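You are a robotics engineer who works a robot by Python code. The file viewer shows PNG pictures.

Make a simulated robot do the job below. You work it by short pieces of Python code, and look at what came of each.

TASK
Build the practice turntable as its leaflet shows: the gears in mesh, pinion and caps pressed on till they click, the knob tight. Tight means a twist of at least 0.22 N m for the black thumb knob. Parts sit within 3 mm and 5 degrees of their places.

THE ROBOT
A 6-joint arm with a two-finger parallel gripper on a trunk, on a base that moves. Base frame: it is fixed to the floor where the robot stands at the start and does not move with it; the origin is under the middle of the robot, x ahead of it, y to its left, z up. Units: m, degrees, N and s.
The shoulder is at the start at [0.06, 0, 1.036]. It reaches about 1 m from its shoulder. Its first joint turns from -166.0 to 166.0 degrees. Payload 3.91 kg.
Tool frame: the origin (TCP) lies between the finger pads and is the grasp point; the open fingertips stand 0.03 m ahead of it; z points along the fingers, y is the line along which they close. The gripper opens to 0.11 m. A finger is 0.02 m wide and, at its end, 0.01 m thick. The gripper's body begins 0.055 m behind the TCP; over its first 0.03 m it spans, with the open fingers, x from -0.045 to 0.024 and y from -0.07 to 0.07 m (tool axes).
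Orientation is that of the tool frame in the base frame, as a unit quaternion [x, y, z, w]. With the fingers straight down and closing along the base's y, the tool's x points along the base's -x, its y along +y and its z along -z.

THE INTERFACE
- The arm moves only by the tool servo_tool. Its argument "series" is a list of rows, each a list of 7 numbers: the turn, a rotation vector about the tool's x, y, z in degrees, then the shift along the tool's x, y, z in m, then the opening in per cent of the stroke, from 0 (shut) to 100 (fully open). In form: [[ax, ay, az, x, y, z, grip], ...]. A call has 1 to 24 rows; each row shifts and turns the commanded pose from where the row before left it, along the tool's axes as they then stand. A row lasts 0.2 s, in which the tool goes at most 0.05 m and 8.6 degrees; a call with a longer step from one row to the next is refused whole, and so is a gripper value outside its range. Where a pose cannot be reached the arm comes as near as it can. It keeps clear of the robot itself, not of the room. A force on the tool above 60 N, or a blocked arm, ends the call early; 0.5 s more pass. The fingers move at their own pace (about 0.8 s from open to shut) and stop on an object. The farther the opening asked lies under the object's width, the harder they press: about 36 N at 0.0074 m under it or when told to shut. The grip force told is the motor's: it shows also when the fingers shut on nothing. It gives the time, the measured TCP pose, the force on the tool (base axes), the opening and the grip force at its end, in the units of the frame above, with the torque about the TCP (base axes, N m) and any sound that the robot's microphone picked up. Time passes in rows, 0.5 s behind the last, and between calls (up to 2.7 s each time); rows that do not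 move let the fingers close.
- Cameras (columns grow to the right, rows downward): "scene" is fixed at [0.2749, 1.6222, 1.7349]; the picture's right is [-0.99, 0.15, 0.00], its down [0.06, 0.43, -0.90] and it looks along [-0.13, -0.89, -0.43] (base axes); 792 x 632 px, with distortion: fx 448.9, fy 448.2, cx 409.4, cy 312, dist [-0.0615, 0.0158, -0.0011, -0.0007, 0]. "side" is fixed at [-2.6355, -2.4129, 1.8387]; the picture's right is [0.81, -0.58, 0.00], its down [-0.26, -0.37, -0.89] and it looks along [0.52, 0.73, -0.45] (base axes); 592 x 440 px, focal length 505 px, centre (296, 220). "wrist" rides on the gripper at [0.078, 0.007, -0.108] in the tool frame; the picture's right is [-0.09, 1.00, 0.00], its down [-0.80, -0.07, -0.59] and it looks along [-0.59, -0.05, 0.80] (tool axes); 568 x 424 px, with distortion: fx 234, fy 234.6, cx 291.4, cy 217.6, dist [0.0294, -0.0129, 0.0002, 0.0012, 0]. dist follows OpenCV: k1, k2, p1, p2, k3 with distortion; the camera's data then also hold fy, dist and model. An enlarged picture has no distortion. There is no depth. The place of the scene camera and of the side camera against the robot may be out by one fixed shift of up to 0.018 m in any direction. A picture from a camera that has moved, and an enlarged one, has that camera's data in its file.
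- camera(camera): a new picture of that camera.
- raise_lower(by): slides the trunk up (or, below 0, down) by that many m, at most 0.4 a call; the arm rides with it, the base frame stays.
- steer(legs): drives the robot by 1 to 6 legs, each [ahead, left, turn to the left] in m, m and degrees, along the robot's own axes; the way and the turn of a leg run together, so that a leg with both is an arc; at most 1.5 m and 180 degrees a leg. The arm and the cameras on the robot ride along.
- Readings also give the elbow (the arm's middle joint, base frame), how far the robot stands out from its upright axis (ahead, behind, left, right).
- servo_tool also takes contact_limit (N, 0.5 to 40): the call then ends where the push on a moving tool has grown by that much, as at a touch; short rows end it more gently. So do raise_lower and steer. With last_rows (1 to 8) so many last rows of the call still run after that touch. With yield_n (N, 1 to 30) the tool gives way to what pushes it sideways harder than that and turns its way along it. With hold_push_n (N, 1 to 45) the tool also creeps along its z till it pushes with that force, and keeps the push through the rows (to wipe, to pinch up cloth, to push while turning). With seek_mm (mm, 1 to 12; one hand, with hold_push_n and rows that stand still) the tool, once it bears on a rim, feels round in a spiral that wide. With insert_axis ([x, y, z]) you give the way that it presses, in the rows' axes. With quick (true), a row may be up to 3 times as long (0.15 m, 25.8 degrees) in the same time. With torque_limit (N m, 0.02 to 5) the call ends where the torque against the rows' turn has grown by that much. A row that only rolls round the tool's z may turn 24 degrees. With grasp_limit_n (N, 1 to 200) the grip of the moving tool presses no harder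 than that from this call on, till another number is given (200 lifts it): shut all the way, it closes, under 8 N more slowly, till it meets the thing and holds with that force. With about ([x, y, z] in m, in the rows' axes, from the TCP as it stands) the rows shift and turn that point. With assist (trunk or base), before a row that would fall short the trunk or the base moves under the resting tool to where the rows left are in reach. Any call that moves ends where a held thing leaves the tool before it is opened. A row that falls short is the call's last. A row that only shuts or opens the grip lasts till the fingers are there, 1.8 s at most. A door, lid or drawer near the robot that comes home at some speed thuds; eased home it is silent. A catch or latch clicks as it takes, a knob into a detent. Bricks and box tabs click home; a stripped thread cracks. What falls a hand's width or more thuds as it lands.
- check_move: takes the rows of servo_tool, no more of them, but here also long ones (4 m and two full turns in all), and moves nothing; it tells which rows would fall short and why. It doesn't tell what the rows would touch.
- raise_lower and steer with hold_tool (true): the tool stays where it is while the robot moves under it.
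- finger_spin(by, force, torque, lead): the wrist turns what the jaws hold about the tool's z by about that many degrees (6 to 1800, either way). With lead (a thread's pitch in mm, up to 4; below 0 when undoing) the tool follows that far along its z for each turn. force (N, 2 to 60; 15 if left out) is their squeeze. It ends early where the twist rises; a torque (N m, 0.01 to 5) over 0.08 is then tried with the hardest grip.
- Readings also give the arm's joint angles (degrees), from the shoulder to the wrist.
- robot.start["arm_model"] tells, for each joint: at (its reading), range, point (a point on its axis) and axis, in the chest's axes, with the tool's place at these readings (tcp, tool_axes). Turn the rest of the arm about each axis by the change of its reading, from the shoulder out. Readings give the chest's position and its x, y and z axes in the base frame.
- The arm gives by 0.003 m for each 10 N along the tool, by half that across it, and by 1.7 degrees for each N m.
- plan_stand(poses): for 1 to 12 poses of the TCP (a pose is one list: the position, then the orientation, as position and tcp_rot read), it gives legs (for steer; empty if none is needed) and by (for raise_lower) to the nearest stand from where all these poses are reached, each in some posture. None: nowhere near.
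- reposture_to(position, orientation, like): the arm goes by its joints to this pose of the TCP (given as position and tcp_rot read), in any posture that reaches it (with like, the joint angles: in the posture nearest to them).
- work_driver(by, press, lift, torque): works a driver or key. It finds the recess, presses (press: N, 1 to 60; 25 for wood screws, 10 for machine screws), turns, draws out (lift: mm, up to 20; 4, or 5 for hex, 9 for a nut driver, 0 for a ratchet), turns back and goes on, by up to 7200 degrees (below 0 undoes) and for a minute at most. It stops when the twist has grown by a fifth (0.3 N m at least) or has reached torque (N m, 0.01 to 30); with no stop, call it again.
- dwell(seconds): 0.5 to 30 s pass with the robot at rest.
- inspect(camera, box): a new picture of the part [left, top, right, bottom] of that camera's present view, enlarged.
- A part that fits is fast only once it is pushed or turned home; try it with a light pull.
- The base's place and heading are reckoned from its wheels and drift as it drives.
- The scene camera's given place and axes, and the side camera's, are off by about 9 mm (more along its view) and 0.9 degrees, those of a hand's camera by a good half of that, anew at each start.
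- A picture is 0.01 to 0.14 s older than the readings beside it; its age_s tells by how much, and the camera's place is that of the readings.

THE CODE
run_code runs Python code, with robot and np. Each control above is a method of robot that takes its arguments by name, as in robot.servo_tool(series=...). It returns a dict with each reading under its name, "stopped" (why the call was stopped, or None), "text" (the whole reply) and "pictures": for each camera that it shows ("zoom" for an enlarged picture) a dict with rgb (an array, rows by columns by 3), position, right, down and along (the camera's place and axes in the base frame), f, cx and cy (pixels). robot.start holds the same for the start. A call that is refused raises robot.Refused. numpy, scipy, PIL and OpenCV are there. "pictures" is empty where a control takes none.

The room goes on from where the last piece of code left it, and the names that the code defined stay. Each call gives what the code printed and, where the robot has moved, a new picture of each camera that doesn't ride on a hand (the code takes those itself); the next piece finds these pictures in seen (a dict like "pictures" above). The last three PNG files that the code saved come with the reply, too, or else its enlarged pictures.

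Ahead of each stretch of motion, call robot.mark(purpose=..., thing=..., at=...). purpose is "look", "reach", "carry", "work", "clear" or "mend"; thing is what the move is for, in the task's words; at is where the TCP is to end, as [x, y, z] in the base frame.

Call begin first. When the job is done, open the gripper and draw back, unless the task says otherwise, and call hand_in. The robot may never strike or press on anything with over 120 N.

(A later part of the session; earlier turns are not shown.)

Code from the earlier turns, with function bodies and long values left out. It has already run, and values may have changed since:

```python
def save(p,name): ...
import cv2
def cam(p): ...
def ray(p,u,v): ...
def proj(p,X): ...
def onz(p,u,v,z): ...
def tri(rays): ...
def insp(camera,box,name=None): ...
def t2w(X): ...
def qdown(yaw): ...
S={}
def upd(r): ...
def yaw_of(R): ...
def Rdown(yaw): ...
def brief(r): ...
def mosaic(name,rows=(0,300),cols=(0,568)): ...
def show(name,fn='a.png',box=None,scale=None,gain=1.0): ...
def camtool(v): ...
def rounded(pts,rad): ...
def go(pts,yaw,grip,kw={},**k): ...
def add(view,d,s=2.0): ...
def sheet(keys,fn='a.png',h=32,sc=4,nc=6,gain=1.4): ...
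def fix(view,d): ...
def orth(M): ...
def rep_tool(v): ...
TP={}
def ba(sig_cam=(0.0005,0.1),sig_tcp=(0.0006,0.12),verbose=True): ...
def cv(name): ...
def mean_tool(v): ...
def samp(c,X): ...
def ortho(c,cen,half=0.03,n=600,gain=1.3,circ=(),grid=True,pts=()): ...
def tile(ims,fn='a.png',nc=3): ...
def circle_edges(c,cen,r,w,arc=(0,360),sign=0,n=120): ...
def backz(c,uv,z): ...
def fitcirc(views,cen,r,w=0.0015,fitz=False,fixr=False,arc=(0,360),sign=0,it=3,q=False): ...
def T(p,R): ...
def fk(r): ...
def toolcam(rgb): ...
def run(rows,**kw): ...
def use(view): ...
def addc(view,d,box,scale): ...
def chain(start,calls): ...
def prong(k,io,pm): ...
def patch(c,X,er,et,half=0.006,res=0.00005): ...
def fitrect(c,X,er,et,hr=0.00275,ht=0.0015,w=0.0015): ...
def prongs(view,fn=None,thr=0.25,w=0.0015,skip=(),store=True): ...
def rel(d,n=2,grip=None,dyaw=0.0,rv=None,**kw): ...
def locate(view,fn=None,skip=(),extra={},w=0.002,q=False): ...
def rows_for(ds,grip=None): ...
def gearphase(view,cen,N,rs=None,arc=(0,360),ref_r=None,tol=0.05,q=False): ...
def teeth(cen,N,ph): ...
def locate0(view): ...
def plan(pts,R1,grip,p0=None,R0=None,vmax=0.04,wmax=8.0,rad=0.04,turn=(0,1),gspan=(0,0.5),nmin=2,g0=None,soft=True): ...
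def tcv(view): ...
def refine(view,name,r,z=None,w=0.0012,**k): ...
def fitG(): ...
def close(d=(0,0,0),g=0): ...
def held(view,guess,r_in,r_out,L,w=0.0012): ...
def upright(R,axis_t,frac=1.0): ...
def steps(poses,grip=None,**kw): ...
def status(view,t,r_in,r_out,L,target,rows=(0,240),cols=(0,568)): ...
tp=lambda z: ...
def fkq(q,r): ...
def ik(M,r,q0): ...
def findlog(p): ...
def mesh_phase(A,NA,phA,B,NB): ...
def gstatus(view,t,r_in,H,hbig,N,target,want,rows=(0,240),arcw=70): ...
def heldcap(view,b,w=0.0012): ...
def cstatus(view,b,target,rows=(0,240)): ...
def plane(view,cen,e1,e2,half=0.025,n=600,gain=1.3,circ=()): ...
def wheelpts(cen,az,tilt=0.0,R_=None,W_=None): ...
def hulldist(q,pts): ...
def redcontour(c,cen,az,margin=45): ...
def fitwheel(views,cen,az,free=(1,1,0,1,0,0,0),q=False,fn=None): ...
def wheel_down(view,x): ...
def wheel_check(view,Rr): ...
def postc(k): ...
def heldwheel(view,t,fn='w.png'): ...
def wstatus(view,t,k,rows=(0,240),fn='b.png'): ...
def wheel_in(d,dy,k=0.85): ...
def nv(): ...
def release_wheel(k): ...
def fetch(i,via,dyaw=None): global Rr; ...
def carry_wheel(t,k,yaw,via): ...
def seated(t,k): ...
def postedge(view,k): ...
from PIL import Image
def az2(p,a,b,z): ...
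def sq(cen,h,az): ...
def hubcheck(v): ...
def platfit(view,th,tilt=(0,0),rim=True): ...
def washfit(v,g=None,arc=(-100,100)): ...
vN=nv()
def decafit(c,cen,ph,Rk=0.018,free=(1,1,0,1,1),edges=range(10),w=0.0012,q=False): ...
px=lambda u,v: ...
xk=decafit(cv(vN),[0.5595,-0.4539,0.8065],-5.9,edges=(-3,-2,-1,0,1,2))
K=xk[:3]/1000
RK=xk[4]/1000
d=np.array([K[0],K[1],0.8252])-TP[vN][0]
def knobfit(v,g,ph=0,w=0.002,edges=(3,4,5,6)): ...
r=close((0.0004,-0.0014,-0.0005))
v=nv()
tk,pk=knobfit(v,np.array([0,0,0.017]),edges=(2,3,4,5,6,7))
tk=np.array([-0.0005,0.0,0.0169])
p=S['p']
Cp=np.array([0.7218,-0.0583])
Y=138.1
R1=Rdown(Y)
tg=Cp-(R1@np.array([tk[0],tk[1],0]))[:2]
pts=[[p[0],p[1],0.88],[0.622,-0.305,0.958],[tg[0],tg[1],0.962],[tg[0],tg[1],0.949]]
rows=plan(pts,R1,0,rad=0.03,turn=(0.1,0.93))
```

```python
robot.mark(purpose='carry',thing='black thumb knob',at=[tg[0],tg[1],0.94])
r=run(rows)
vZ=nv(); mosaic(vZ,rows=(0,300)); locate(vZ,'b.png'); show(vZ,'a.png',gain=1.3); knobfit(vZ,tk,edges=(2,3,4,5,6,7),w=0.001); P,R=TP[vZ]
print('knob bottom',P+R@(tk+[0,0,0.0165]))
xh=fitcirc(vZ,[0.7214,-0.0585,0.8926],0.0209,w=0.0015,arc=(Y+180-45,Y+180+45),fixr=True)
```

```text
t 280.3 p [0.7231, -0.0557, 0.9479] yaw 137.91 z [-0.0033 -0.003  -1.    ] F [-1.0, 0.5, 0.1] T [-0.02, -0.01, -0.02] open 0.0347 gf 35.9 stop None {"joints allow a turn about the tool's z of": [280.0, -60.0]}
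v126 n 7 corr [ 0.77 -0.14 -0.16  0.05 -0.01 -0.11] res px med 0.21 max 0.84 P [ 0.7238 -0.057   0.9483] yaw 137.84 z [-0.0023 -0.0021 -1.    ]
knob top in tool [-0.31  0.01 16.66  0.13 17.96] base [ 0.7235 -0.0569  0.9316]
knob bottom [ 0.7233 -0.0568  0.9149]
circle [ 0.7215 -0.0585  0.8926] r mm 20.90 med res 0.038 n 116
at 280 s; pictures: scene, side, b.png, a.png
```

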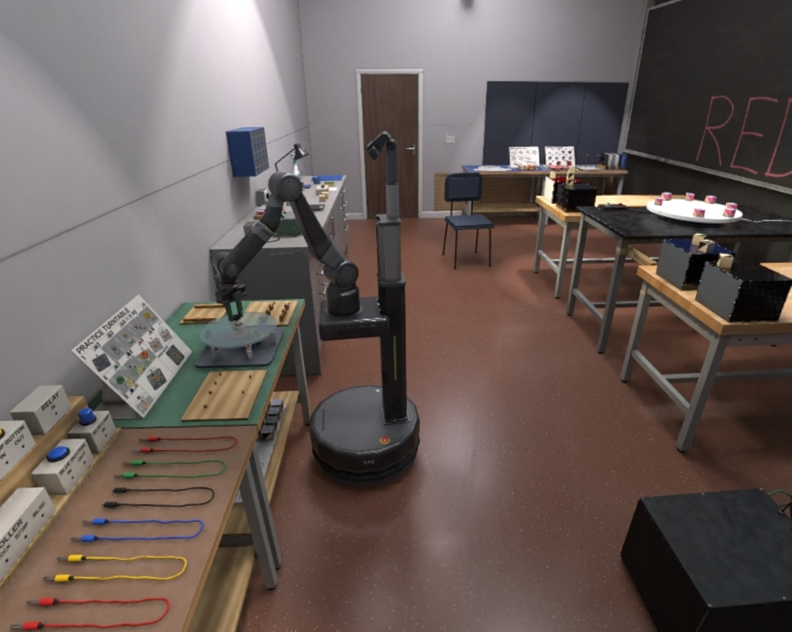

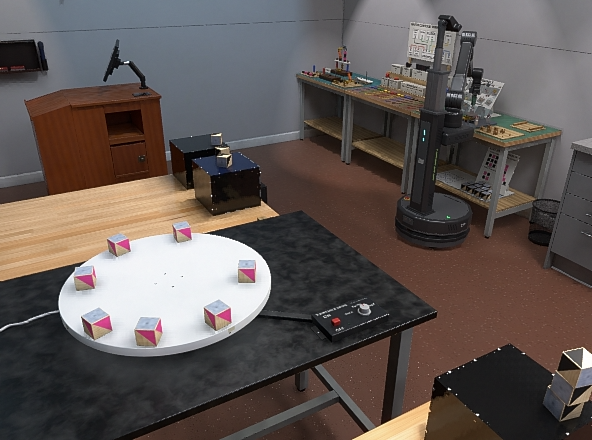

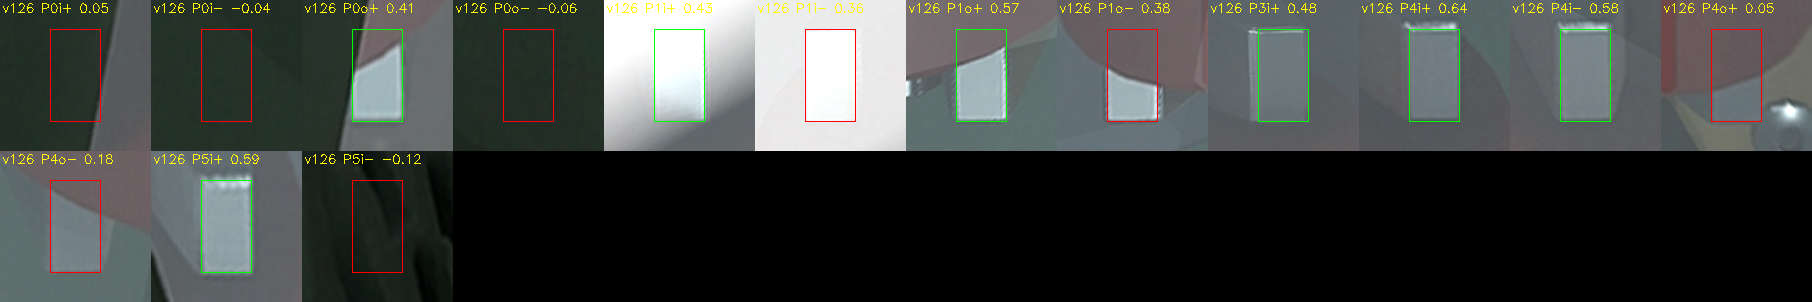

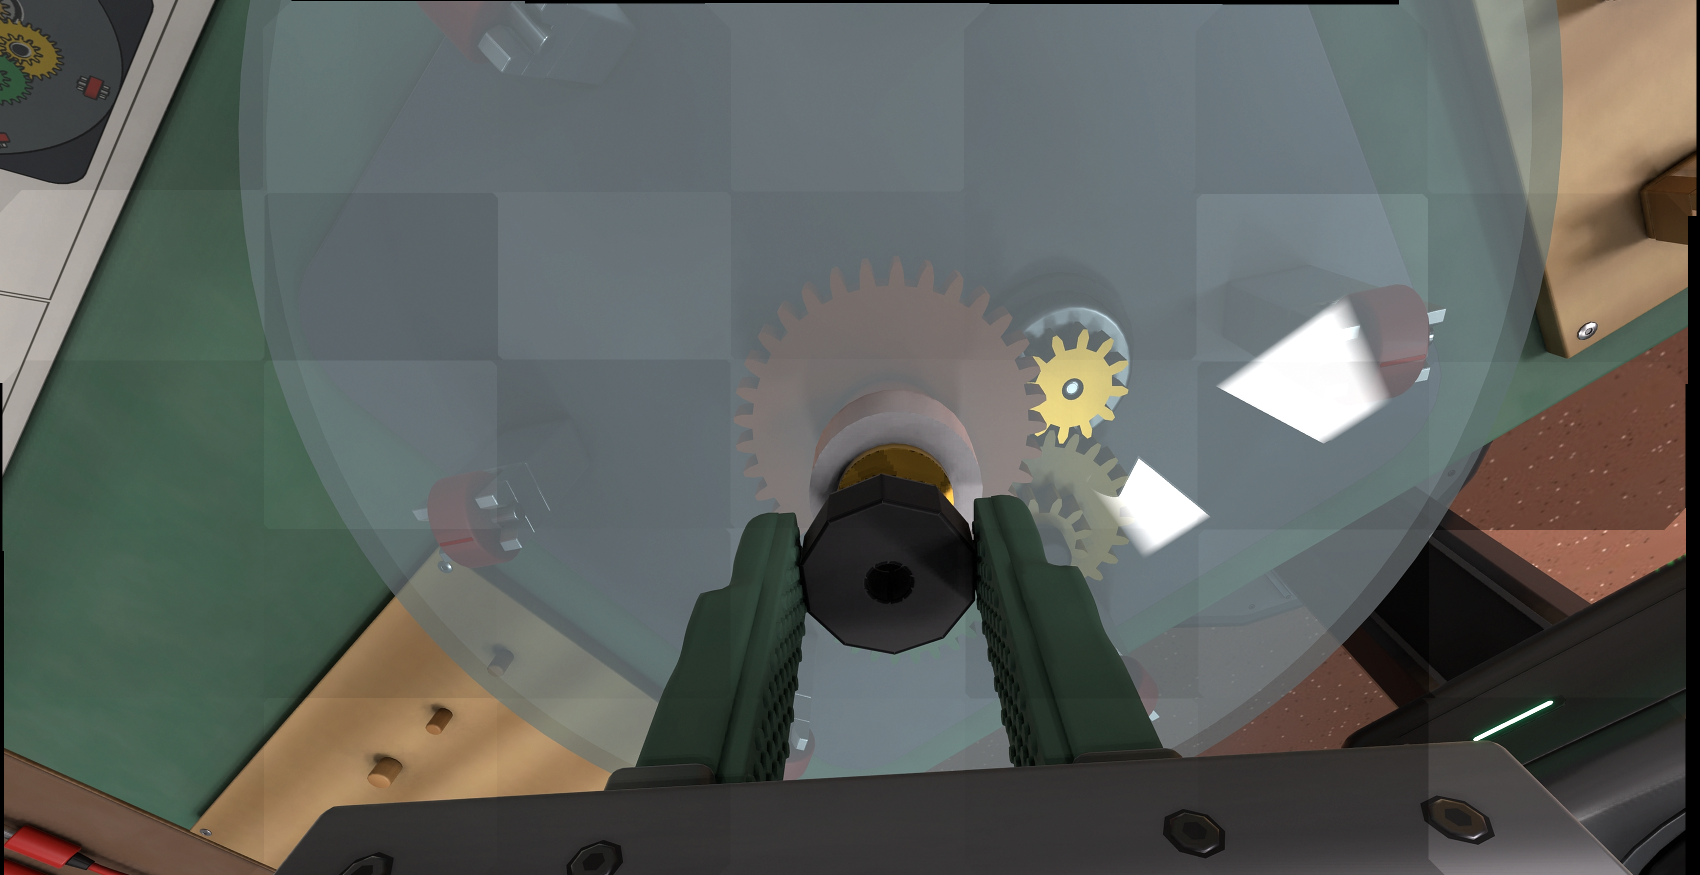

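```python
Xb=P+R@(tk+[0,0,0.0165]); d=Cp-Xb[:2]; print(d)
ds=[[d[0]*0.9,d[1]*0.9,-0.0015],[0,0,-0.0015],[0,0,-0.0015],[0,0,-0.0015]]+[[0,0,-0.002]]*7
r=run(rows_for(ds),contact_limit=4)
def kstat(full=False,fn='a.png'):
    v=nv(); 
    if full: mosaic(v,rows=(0,300)); locate(v)
    else: mosaic(v,rows=(105,245),cols=(225,365)); locate0(v)
    P,R=TP[v]; y=yaw_of(R); t_,ph=knobfit(v,tk,edges=(2,3,4,5,6,7),w=0.001)
    xh=fitcirc(v,[0.7214,-0.0585,0.8926],0.0209,w=0.002,arc=(y+180-45,y+180+45),fixr=True)
    show(v,fn,box=(1330,700,2250,1450),scale=0.9,gain=1.7); return v,t_,xh
v,t_,xh=kstat(); p1=insp('scene',(225,310,250,330),'c.png')
```

```text
[-0.0015 -0.0015]
t 282.6 p [0.7233, -0.0592, 0.9348] yaw 137.91 z [-0.0033 -0.003  -1.    ] F [1.9, 0.2, -0.8] T [0.02, -0.03, -0.03] open 0.0347 gf 36.0 stop stopped in row 9: the force on the tool changed by as much as was asked; the commanded pose now lies on the row's line, as far along as the tool got {"joints allow a turn about the tool's z of": [280.0, -60.0], 'stopped in row 9': "the force on the tool changed by as much as was asked; the commanded pose now lies on the row's line, as far along as the tool got"}
knob top in tool [-0.26  0.01 16.95  0.11 17.96] base [ 0.7223 -0.0597  0.919 ]
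circle [ 0.7214 -0.0594  0.8926] r mm 20.90 med res 0.025 n 120
at 283 s; pictures: scene, side, a.png, c.png
```

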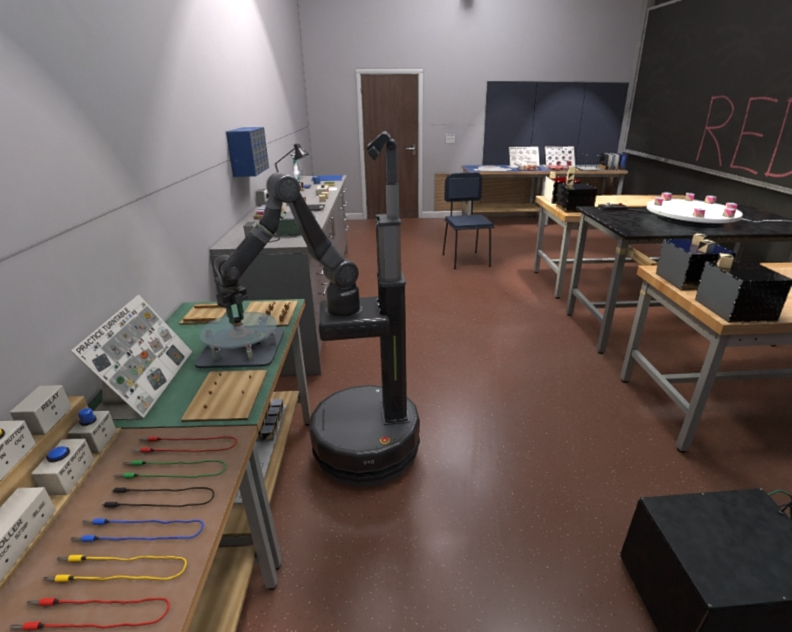

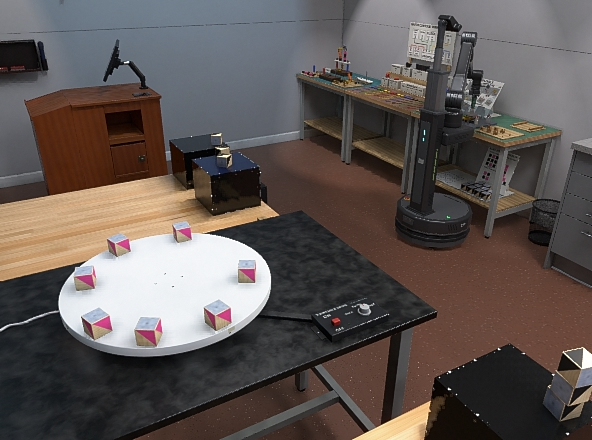

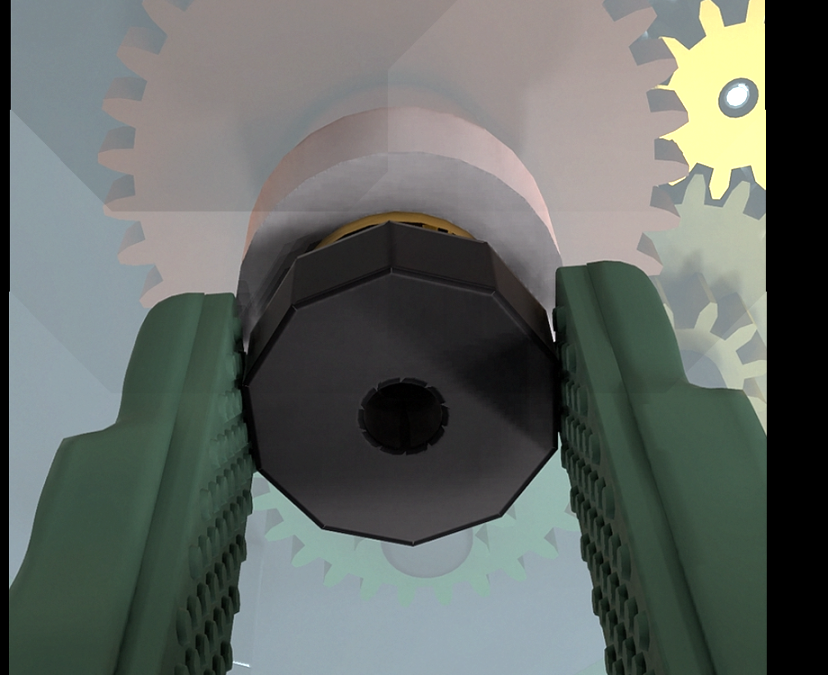

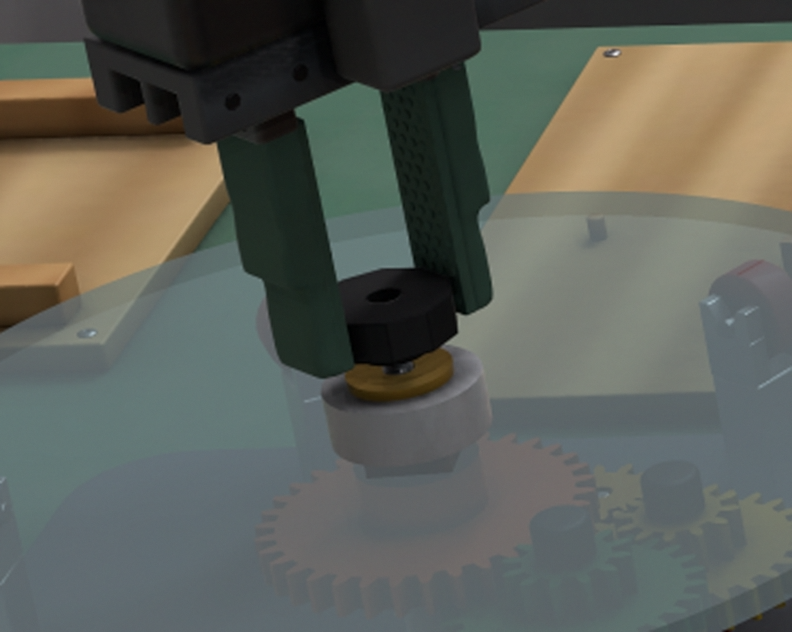

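```python
robot.mark(purpose='work',thing='black thumb knob',at=[0.7218,-0.0583,0.9285])
z0=S['r']['position'][2] if 'position' in S['r'] else S['p'][2]
rows=[[0,0,0,0,0,0,0]]+[[0,0,a,0,0,0,0] for a in [8,14]+[20]*11+[14,8]]
r=run(rows,hold_push_n=5,torque_limit=0.15); print(r['text'])
v,t_,xh=kstat(); p1=insp('scene',(225,310,250,330),'c.png')
```

```text
t 286.2 p [0.7228, -0.0562, 0.9344] yaw -125.90 z [ 0.0036  0.0018 -1.    ] F [1.6, 3.3, 6.4] T [0.01, 0.05, 0.02] open 0.0347 gf 36.3 stop None {"joints allow a turn about the tool's z of": [20.0, -320.0]}
time_s: 286.2
position: [0.7228, -0.0562, 0.9344]
tcp_rot: [0.891, 0.455, 0.002, 0.0]
force: [1.6, 3.3, 6.4]
wrist_torque: [0.01, 0.05, 0.02]
opening: 0.0347
grip_force: 36.3
joint angles: [-27.6, 35.5, 0.0, 95.8, 0.0, 48.5, 153.1]
elbow: [0.48, -0.11, 1.4141]
joints allow a turn about the tool's z of: [20.0, -320.0]
trunk travel left (down, up): [-0.451, 0.089]
robot x, y, heading: [0.2343, -0.2036, -0.3]
stands out: [0.562, 0.28, 0.28, 0.28]
chest position: [0.235, -0.2033, 1.036]
chest axes: [[1.0, -0.0056, -0.0007], [0.0056, 1.0, -0.0008], [0.0007, 0.0008, 1.0]]
knob top in tool [-0.13  0.01 16.79  0.08 17.96] base [ 0.7222 -0.057   0.9184]
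circle [ 0.7214 -0.0578  0.8926] r mm 20.90 med res 0.023 n 108
at 286 s; pictures: scene, side, a.png, c.png
```

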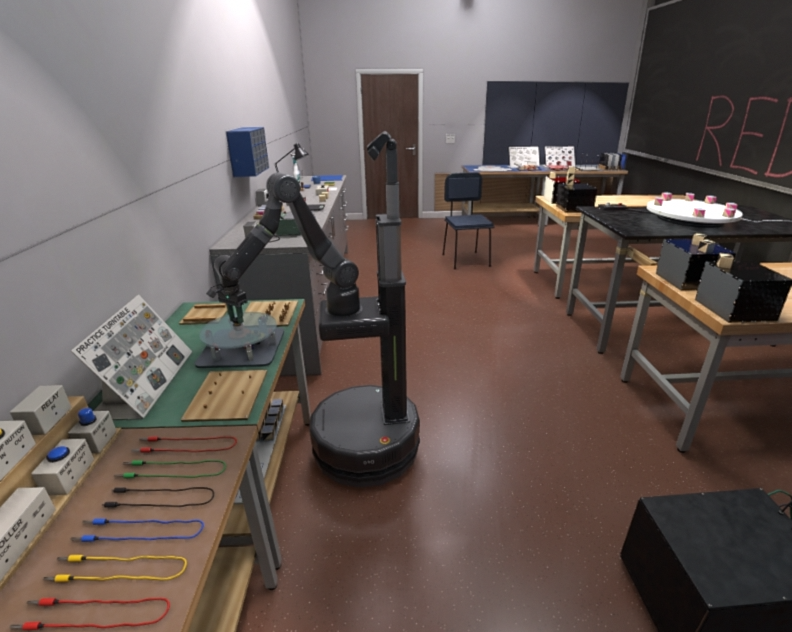

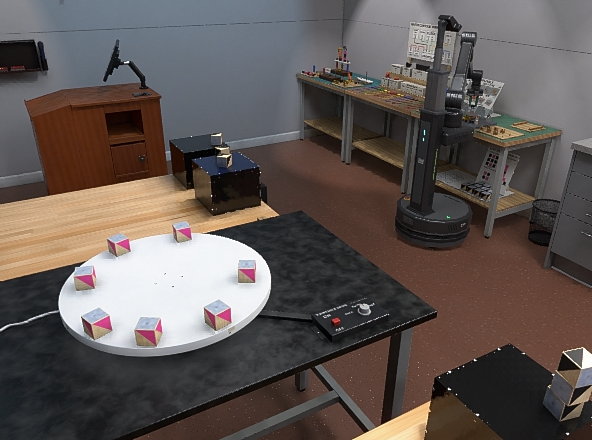

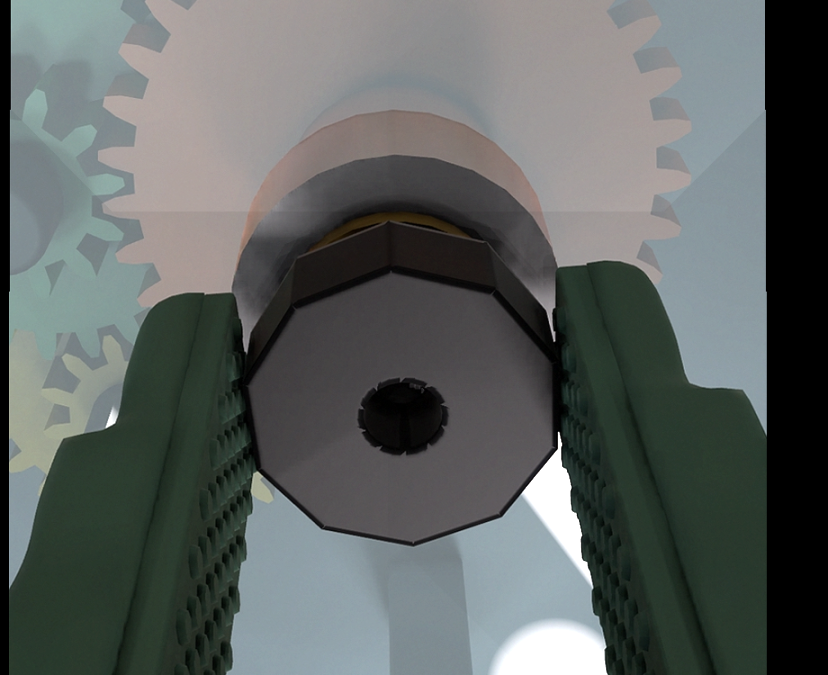

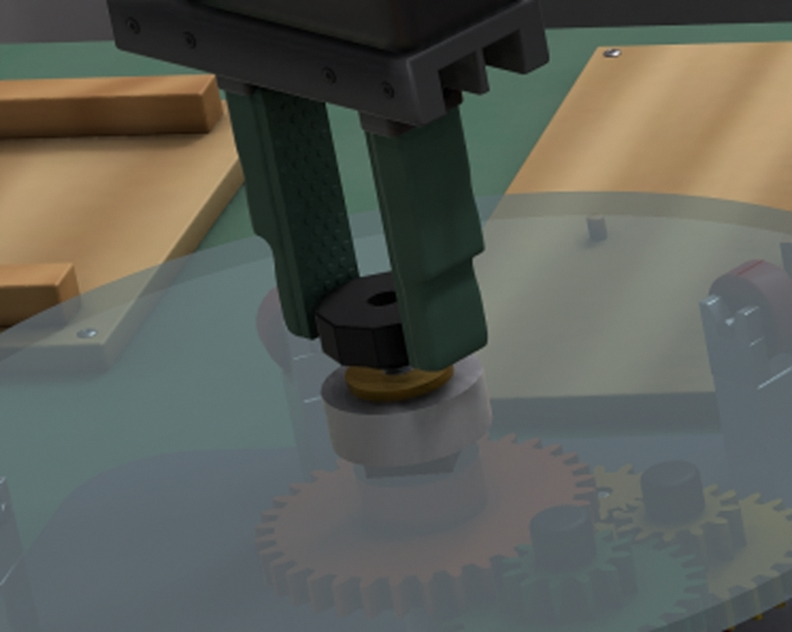

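```python
pk1=p1
r=upd(robot.finger_spin(by=1080,force=15,torque=0.3,lead=1.25)); print(r['text']); S['g']=r['opening']/0.11*100
v=nv(); mosaic(v,rows=(105,245),cols=(225,365)); locate0(v); show(v,'a.png',box=(1330,700,2250,1450),scale=0.9,gain=1.7); p1=insp('scene',(225,310,250,330),'c.png')
```

```text
time_s: 346.4
position: [0.7215, -0.0568, 0.9322]
tcp_rot: [0.892, 0.451, -0.002, -0.003]
force: [-0.1, 1.0, 0.3]
mean force: [0.38, 0.24, -0.28]
wrist_torque: [0.01, -0.01, 0.01]
opening: 0.0542
grip_force: 0.1
joint angles: [-27.4, 35.6, 0.0, 95.7, 0.5, 48.8, 153.1]
elbow: [0.4824, -0.1102, 1.4139]
trunk travel left (down, up): [-0.451, 0.089]
robot x, y, heading: [0.2343, -0.2036, -0.3]
stands out: [0.564, 0.28, 0.28, 0.28]
chest position: [0.2353, -0.2034, 1.0359]
chest axes: [[1.0, -0.0055, -0.001], [0.0055, 1.0, -0.0007], [0.001, 0.0007, 1.0]]
fingers rolled: 900.0
strokes: 6
at 346 s; pictures: scene, side, a.png, c.png
```

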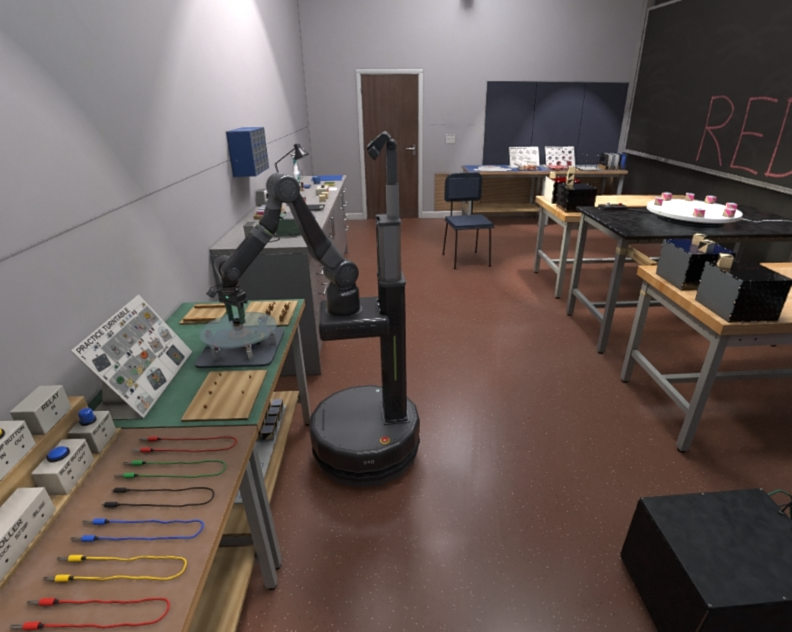

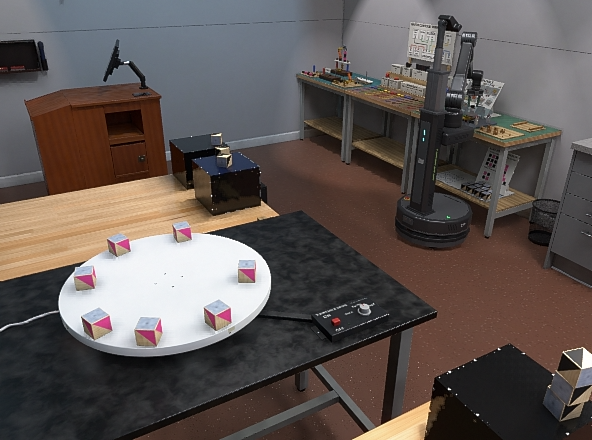

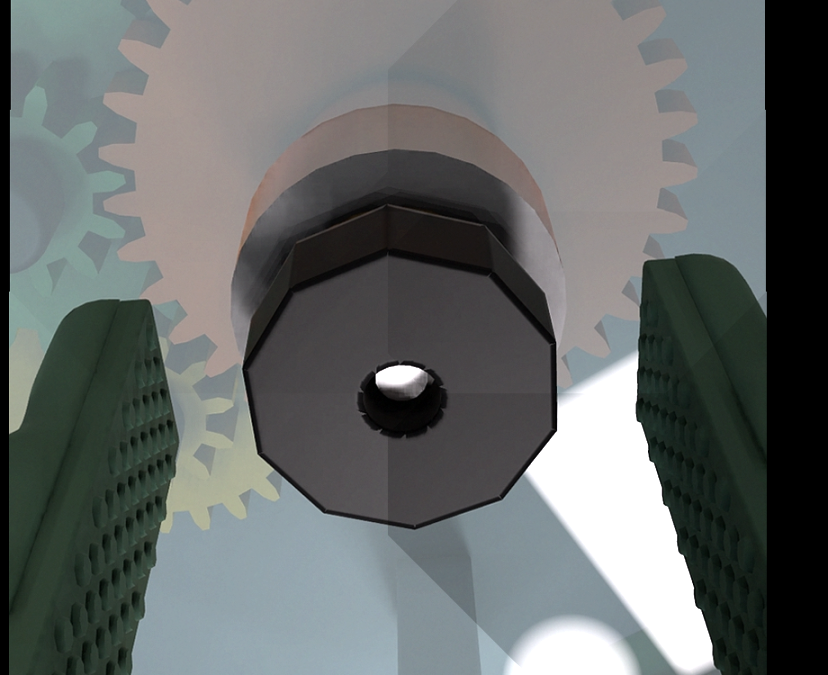

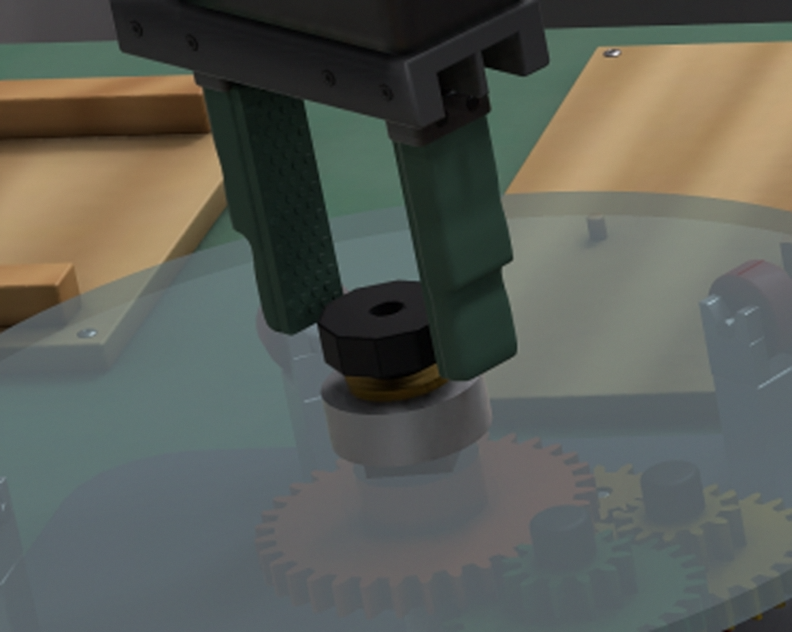

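```python
robot.mark(purpose='work',thing='black thumb knob',at=[0.7218,-0.0583,0.9285])
r=upd(robot.finger_spin(by=1440,force=15,torque=0.3,lead=1.25)); print(r['text']); S['g']=r['opening']/0.11*100
v=nv(); mosaic(v,rows=(105,245),cols=(225,365)); locate0(v); show(v,'a.png',box=(1330,700,2250,1450),scale=0.9,gain=1.7); p1=insp('scene',(225,310,250,330),'c.png')
```

```text
time_s: 383.6
position: [0.7213, -0.0571, 0.9326]
tcp_rot: [0.414, 0.91, -0.004, -0.004]
force: [-0.3, 0.3, -0.1]
mean force: [0.38, 0.27, -0.38]
wrist_torque: [-0.01, -0.02, 0.0]
opening: 0.054
grip_force: 0.1
joint angles: [-27.5, 35.7, 0.0, 95.6, 0.0, 49.2, 76.1]
elbow: [0.4824, -0.1102, 1.4139]
trunk travel left (down, up): [-0.451, 0.089]
robot x, y, heading: [0.2343, -0.2036, -0.3]
stands out: [0.545, 0.28, 0.28, 0.28]
chest position: [0.2353, -0.2034, 1.0359]
chest axes: [[1.0, -0.0055, -0.001], [0.0055, 1.0, -0.0007], [0.001, 0.0007, 1.0]]
fingers rolled: 305.0
strokes: 4
stopped: the twist at the wrist rose to the torque asked for
at 384 s; pictures: scene, side, a.png, c.png
```

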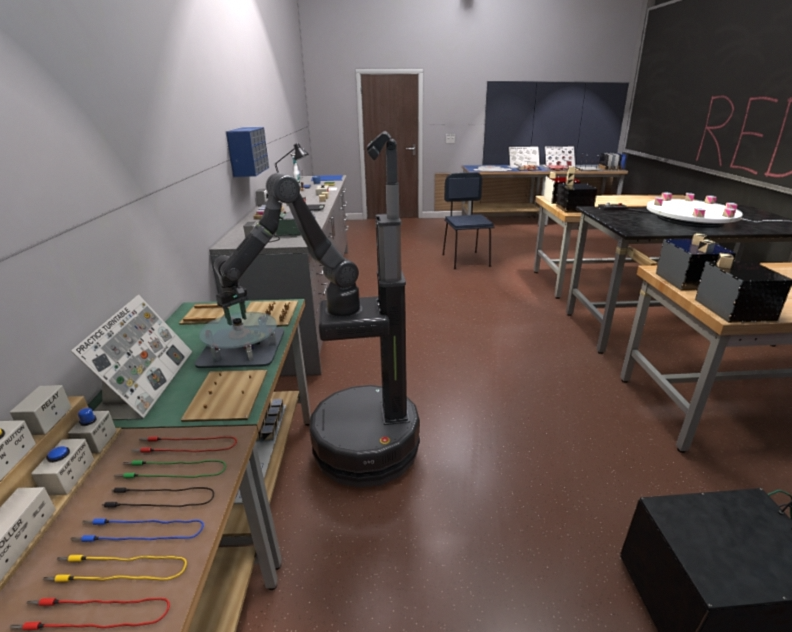

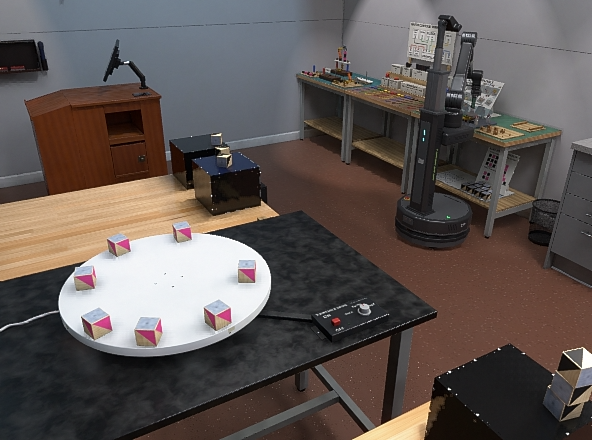

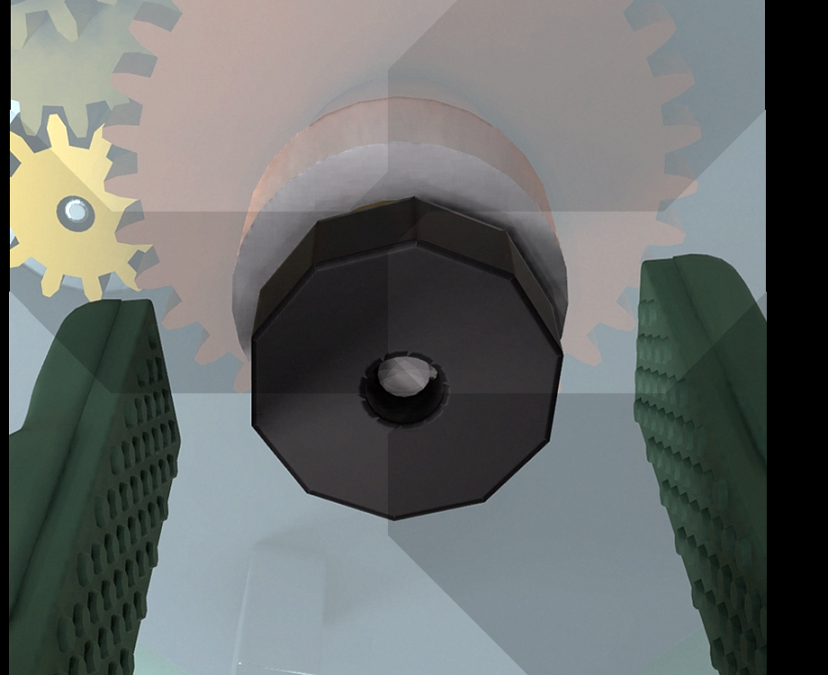

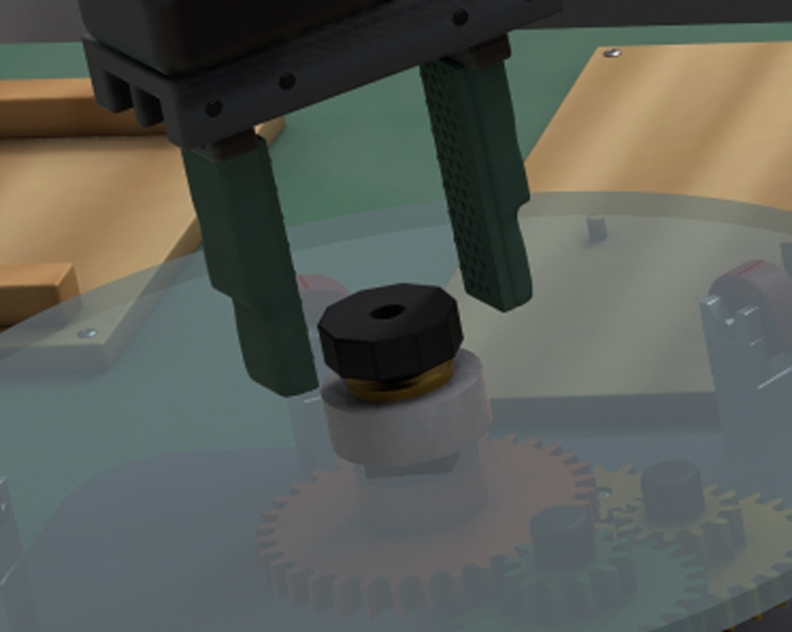

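```python
vT=nv(); mosaic(vT,rows=(0,300)); locate(vT); P,R=TP[vT]; c=cv(vT); y=yaw_of(R)
ct=tcv(vT)
px=lambda u,v:(1330+u/0.9,700+v/0.9)
top=[(417,243),(514,277),(562,355),(549,440),(485,501),(394,519),(308,492),(252,425),(252,338),(316,265)]
for z in (0.912,0.913,0.914,0.915):
    Q=np.array([onz(c,*px(*a),z) for a in top]); m=Q.mean(0); ph=np.degrees(np.arctan2(*(Q[0]-m)[1::-1]))
    decafit(c,m,ph,edges=(2,3,4,5,6,7),w=0.0008)
xh=fitcirc(vT,[0.7214,-0.0585,0.8926],0.0209,w=0.002,arc=(y+180-70,y+180+70),fixr=True)
pd=robot.camera(camera='side')['pictures']['side']; 
p4=insp('side',(468,106,484,118),'c.png')
im=p1['rgb'][260:480,290:520]; Image.fromarray(np.clip(cv2.resize(im,None,fx=4,fy=4,interpolation=cv2.INTER_CUBIC)*1.8,0,255).astype(np.uint8)).save('d.png')
show(vT,'a.png',gain=1.2)
```

```text
v131 n 4 corr [ 1.08 -0.38  0.1  -0.   -0.06 -0.06] res px med 0.42 max 1.17 P [ 0.7219 -0.0587  0.9342] yaw -48.92 z [-0.0076 -0.0059 -1.    ]
deca [722.13 -58.79 912.   123.14  18.13] res 0.005
deca [721.77 -58.33 913.   123.15  17.99] res 0.001
deca [721.4  -57.87 914.   123.16  17.84] res 0.002
deca [721.04 -57.41 915.   123.18  17.69] res 0.002
circle [ 0.7214 -0.0584  0.8926] r mm 20.90 med res 0.057 n 120
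at 384 s; pictures: c.png, d.png, a.png
```

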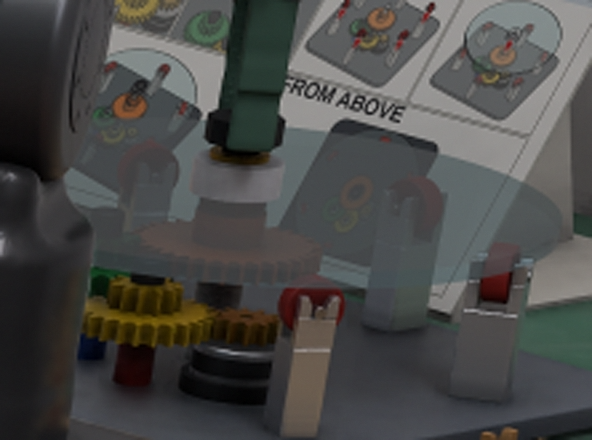

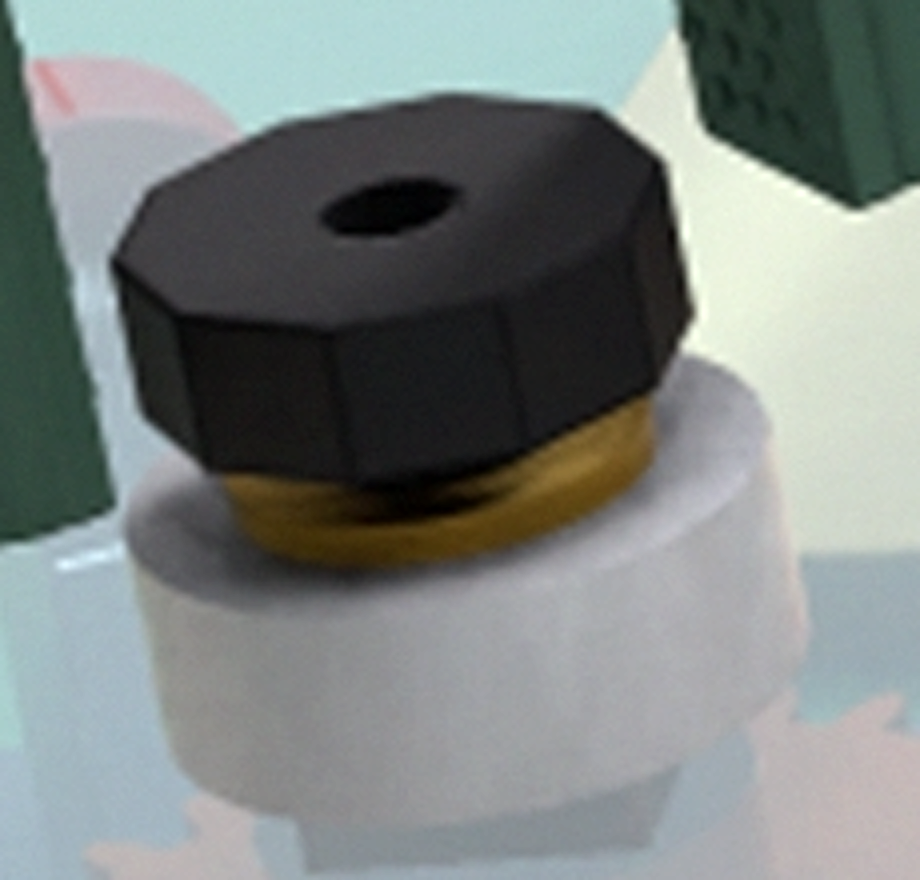

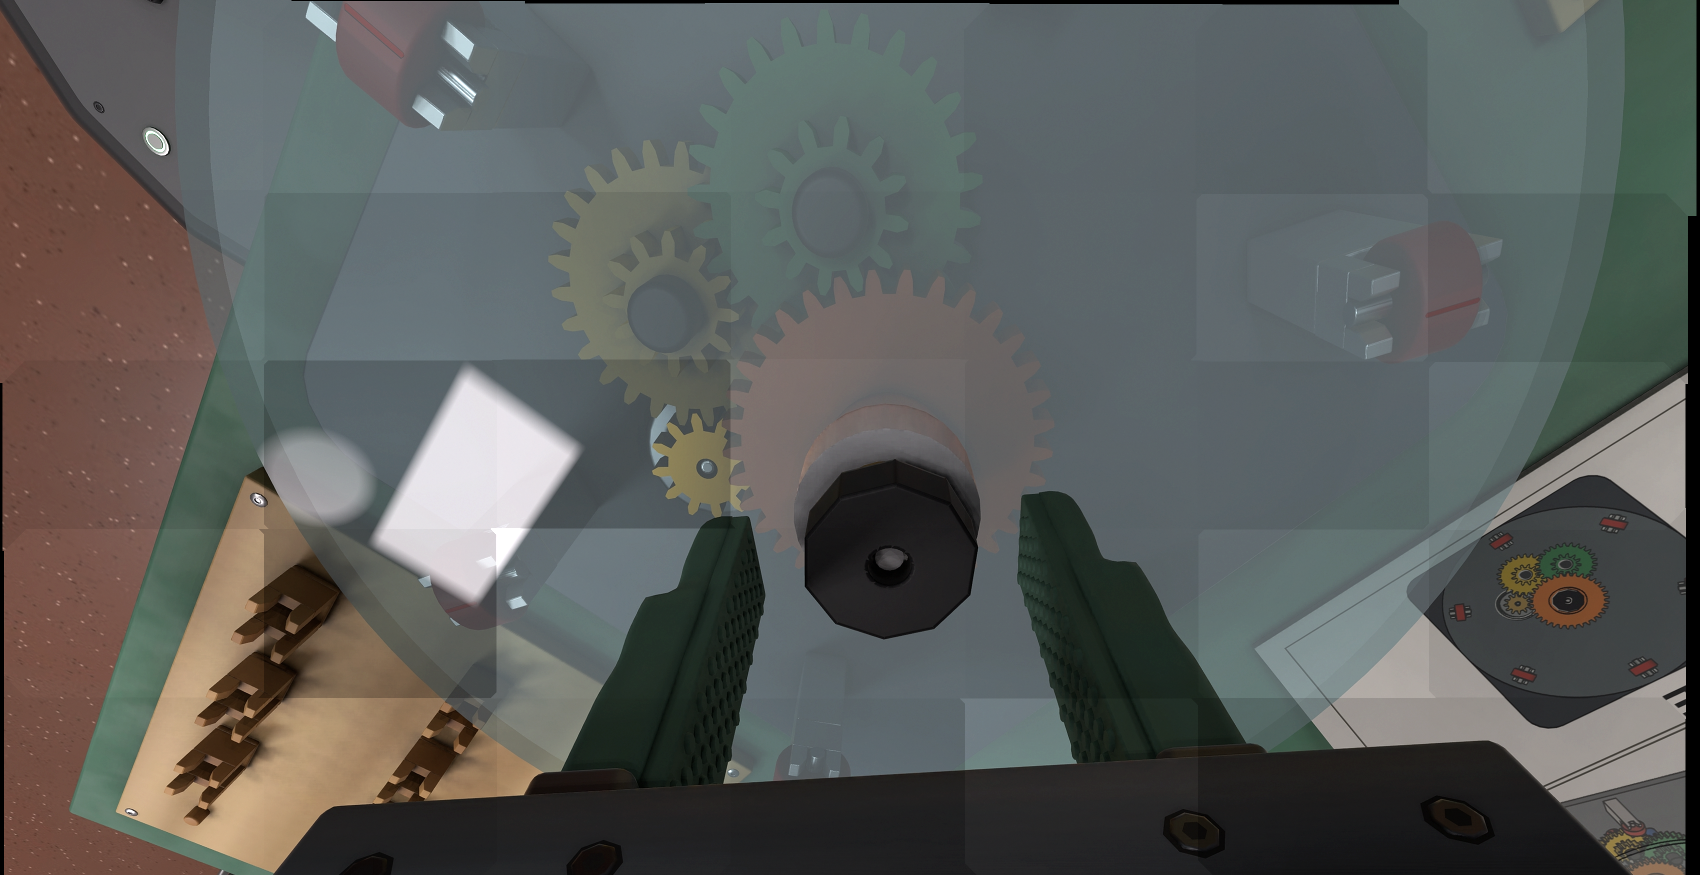

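```python
robot.mark(purpose='work',thing='black thumb knob',at=[0.7218,-0.0583,0.934])
r=run([[0,0,7.9,0,0,0,40],[0,0,0,0,0,0,0]]); print(r['wrist_torque'],r['grip_force'],r['opening'])
r=run([[0,0,0.6,0,0,0,0]]*16,torque_limit=0.27); print(r['text'])
v=nv(); mosaic(v,rows=(105,245),cols=(225,365)); locate0(v); show(v,'a.png',box=(1330,700,2250,1450),scale=0.9,gain=1.7)
```

```text
t 384.7 p [0.7223, -0.0566, 0.9333] yaw -56.31 z [-0.0082 -0.0069 -0.9999] F [-3.2, 1.1, 2.4] T [0.0, -0.04, 0.02] open 0.0347 gf 35.7 stop None {"joints allow a turn about the tool's z of": [80.0, -250.0]}
[0.0, -0.04, 0.02] 35.7 0.0347
t 385.7 p [0.7223, -0.0566, 0.9333] yaw -56.97 z [-0.01   -0.0059 -0.9999] F [-0.2, 1.9, -0.9] T [-0.02, 0.05, -0.06] open 0.0347 gf 35.7 stop stopped in row 3: the torque grew by the amount asked; the commanded pose is now the measured one {"joints allow a turn about the tool's z of": [80.0, -250.0], 'stopped in row 3': 'the torque grew by the amount asked; the commanded pose is now the measured one'}
time_s: 385.7
position: [0.7223, -0.0566, 0.9333]
tcp_rot: [0.477, 0.879, -0.005, -0.003]
force: [-0.2, 1.9, -0.9]
wrist_torque: [-0.02, 0.05, -0.06]
opening: 0.0347
grip_force: 35.7
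joint angles: [-27.7, 35.6, 0.0, 95.6, -0.1, 49.2, 84.3]
elbow: [0.4813, -0.1111, 1.4124]
joints allow a turn about the tool's z of: [80.0, -250.0]
trunk travel left (down, up): [-0.451, 0.089]
robot x, y, heading: [0.2343, -0.2036, -0.3]
stands out: [0.547, 0.28, 0.28, 0.28]
chest position: [0.2354, -0.2033, 1.0359]
chest axes: [[1.0, -0.0056, -0.001], [0.0056, 1.0, -0.0008], [0.001, 0.0008, 1.0]]
stopped in row 3: the torque grew by the amount asked; the commanded pose is now the measured one
at 386 s; pictures: scene, side, a.png
```

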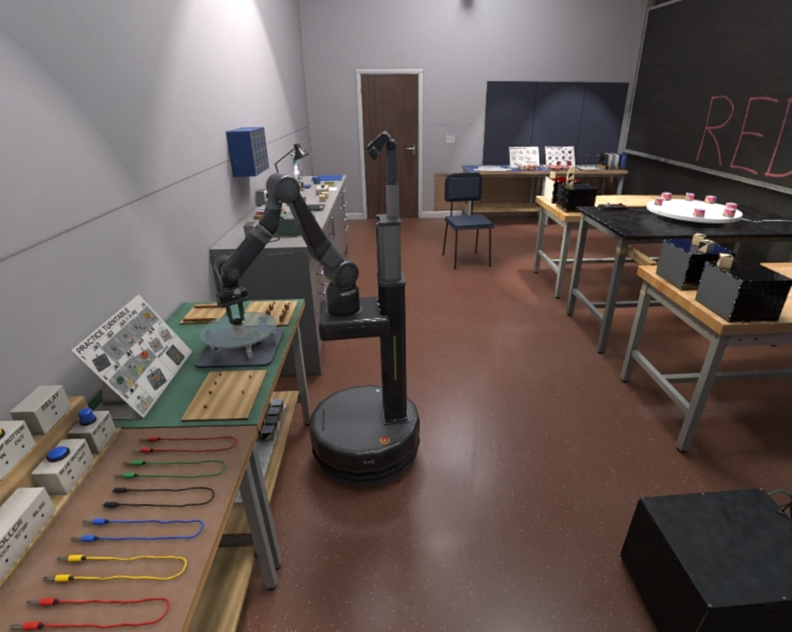

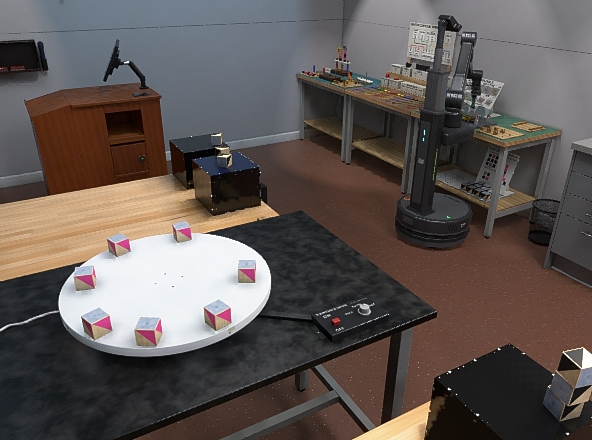

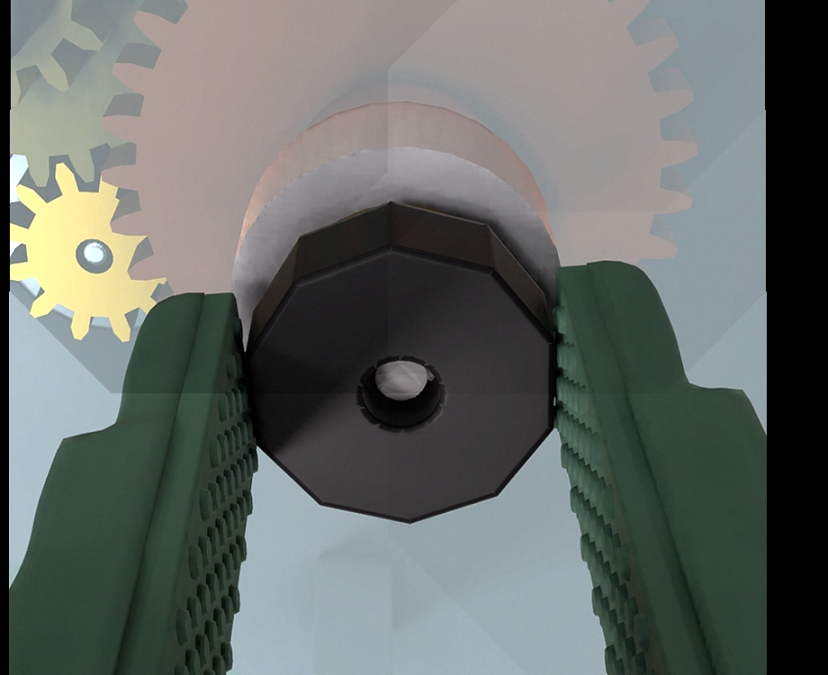

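```python
c=cv(v); xq=decafit(c,[0.7218,-0.0583,0.913],123.15,18/1000,free=(1,1,0,1,0),edges=(2,3,4,5,6,7),w=0.002)
robot.mark(purpose='clear',thing='black thumb knob',at=[0.66,-0.11,1.06])
r=run([[0,0,0,0,0,0,60]])
p=S['p']; r=go([[p[0],p[1],0.99],[0.66,-0.11,1.06]],yaw_of(S['R']),100,rad=0.035,gspan=(0.3,1))
vF=nv(); mosaic(vF,rows=(0,300)); locate(vF); show(vF,'a.png',gain=1.25)
p1=insp('scene',(190,300,290,375),'c.png'); p4=insp('side',(462,102,494,126),'d.png')
```

```text
deca [721.61 -57.7  913.   122.37  18.  ] res 0.017
t 386.4 p [0.7222, -0.0589, 0.934] yaw -56.97 z [-0.01   -0.0059 -0.9999] F [0.2, -0.3, 0.3] T [-0.01, -0.03, 0.02] open 0.0657 gf 0.0 stop None {'mean force': [-1.03, 0.6, -0.66], "joints allow a turn about the tool's z of": [80.0, -250.0]}
t 389.1 p [0.6598, -0.1105, 1.0598] yaw -56.87 z [ 0.  0. -1.] F [0.0, 0.0, 0.7] T [-0.01, 0.02, 0.0] open 0.1101 gf 0.1 stop None {"joints allow a turn about the tool's z of": [90.0, -250.0]}
 rows 8 miss mm [-0.2 -0.5 -0.2]
v133 n 10 corr [ 0.18  0.06 -0.06 -0.02 -0.01 -0.04] res px med 0.27 max 1.12 P [ 0.6601 -0.11    1.0603] yaw -56.88 z [ 0.0006 -0.0006 -1.    ]
at 389 s; pictures: scene, side, a.png, c.png, d.png
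```

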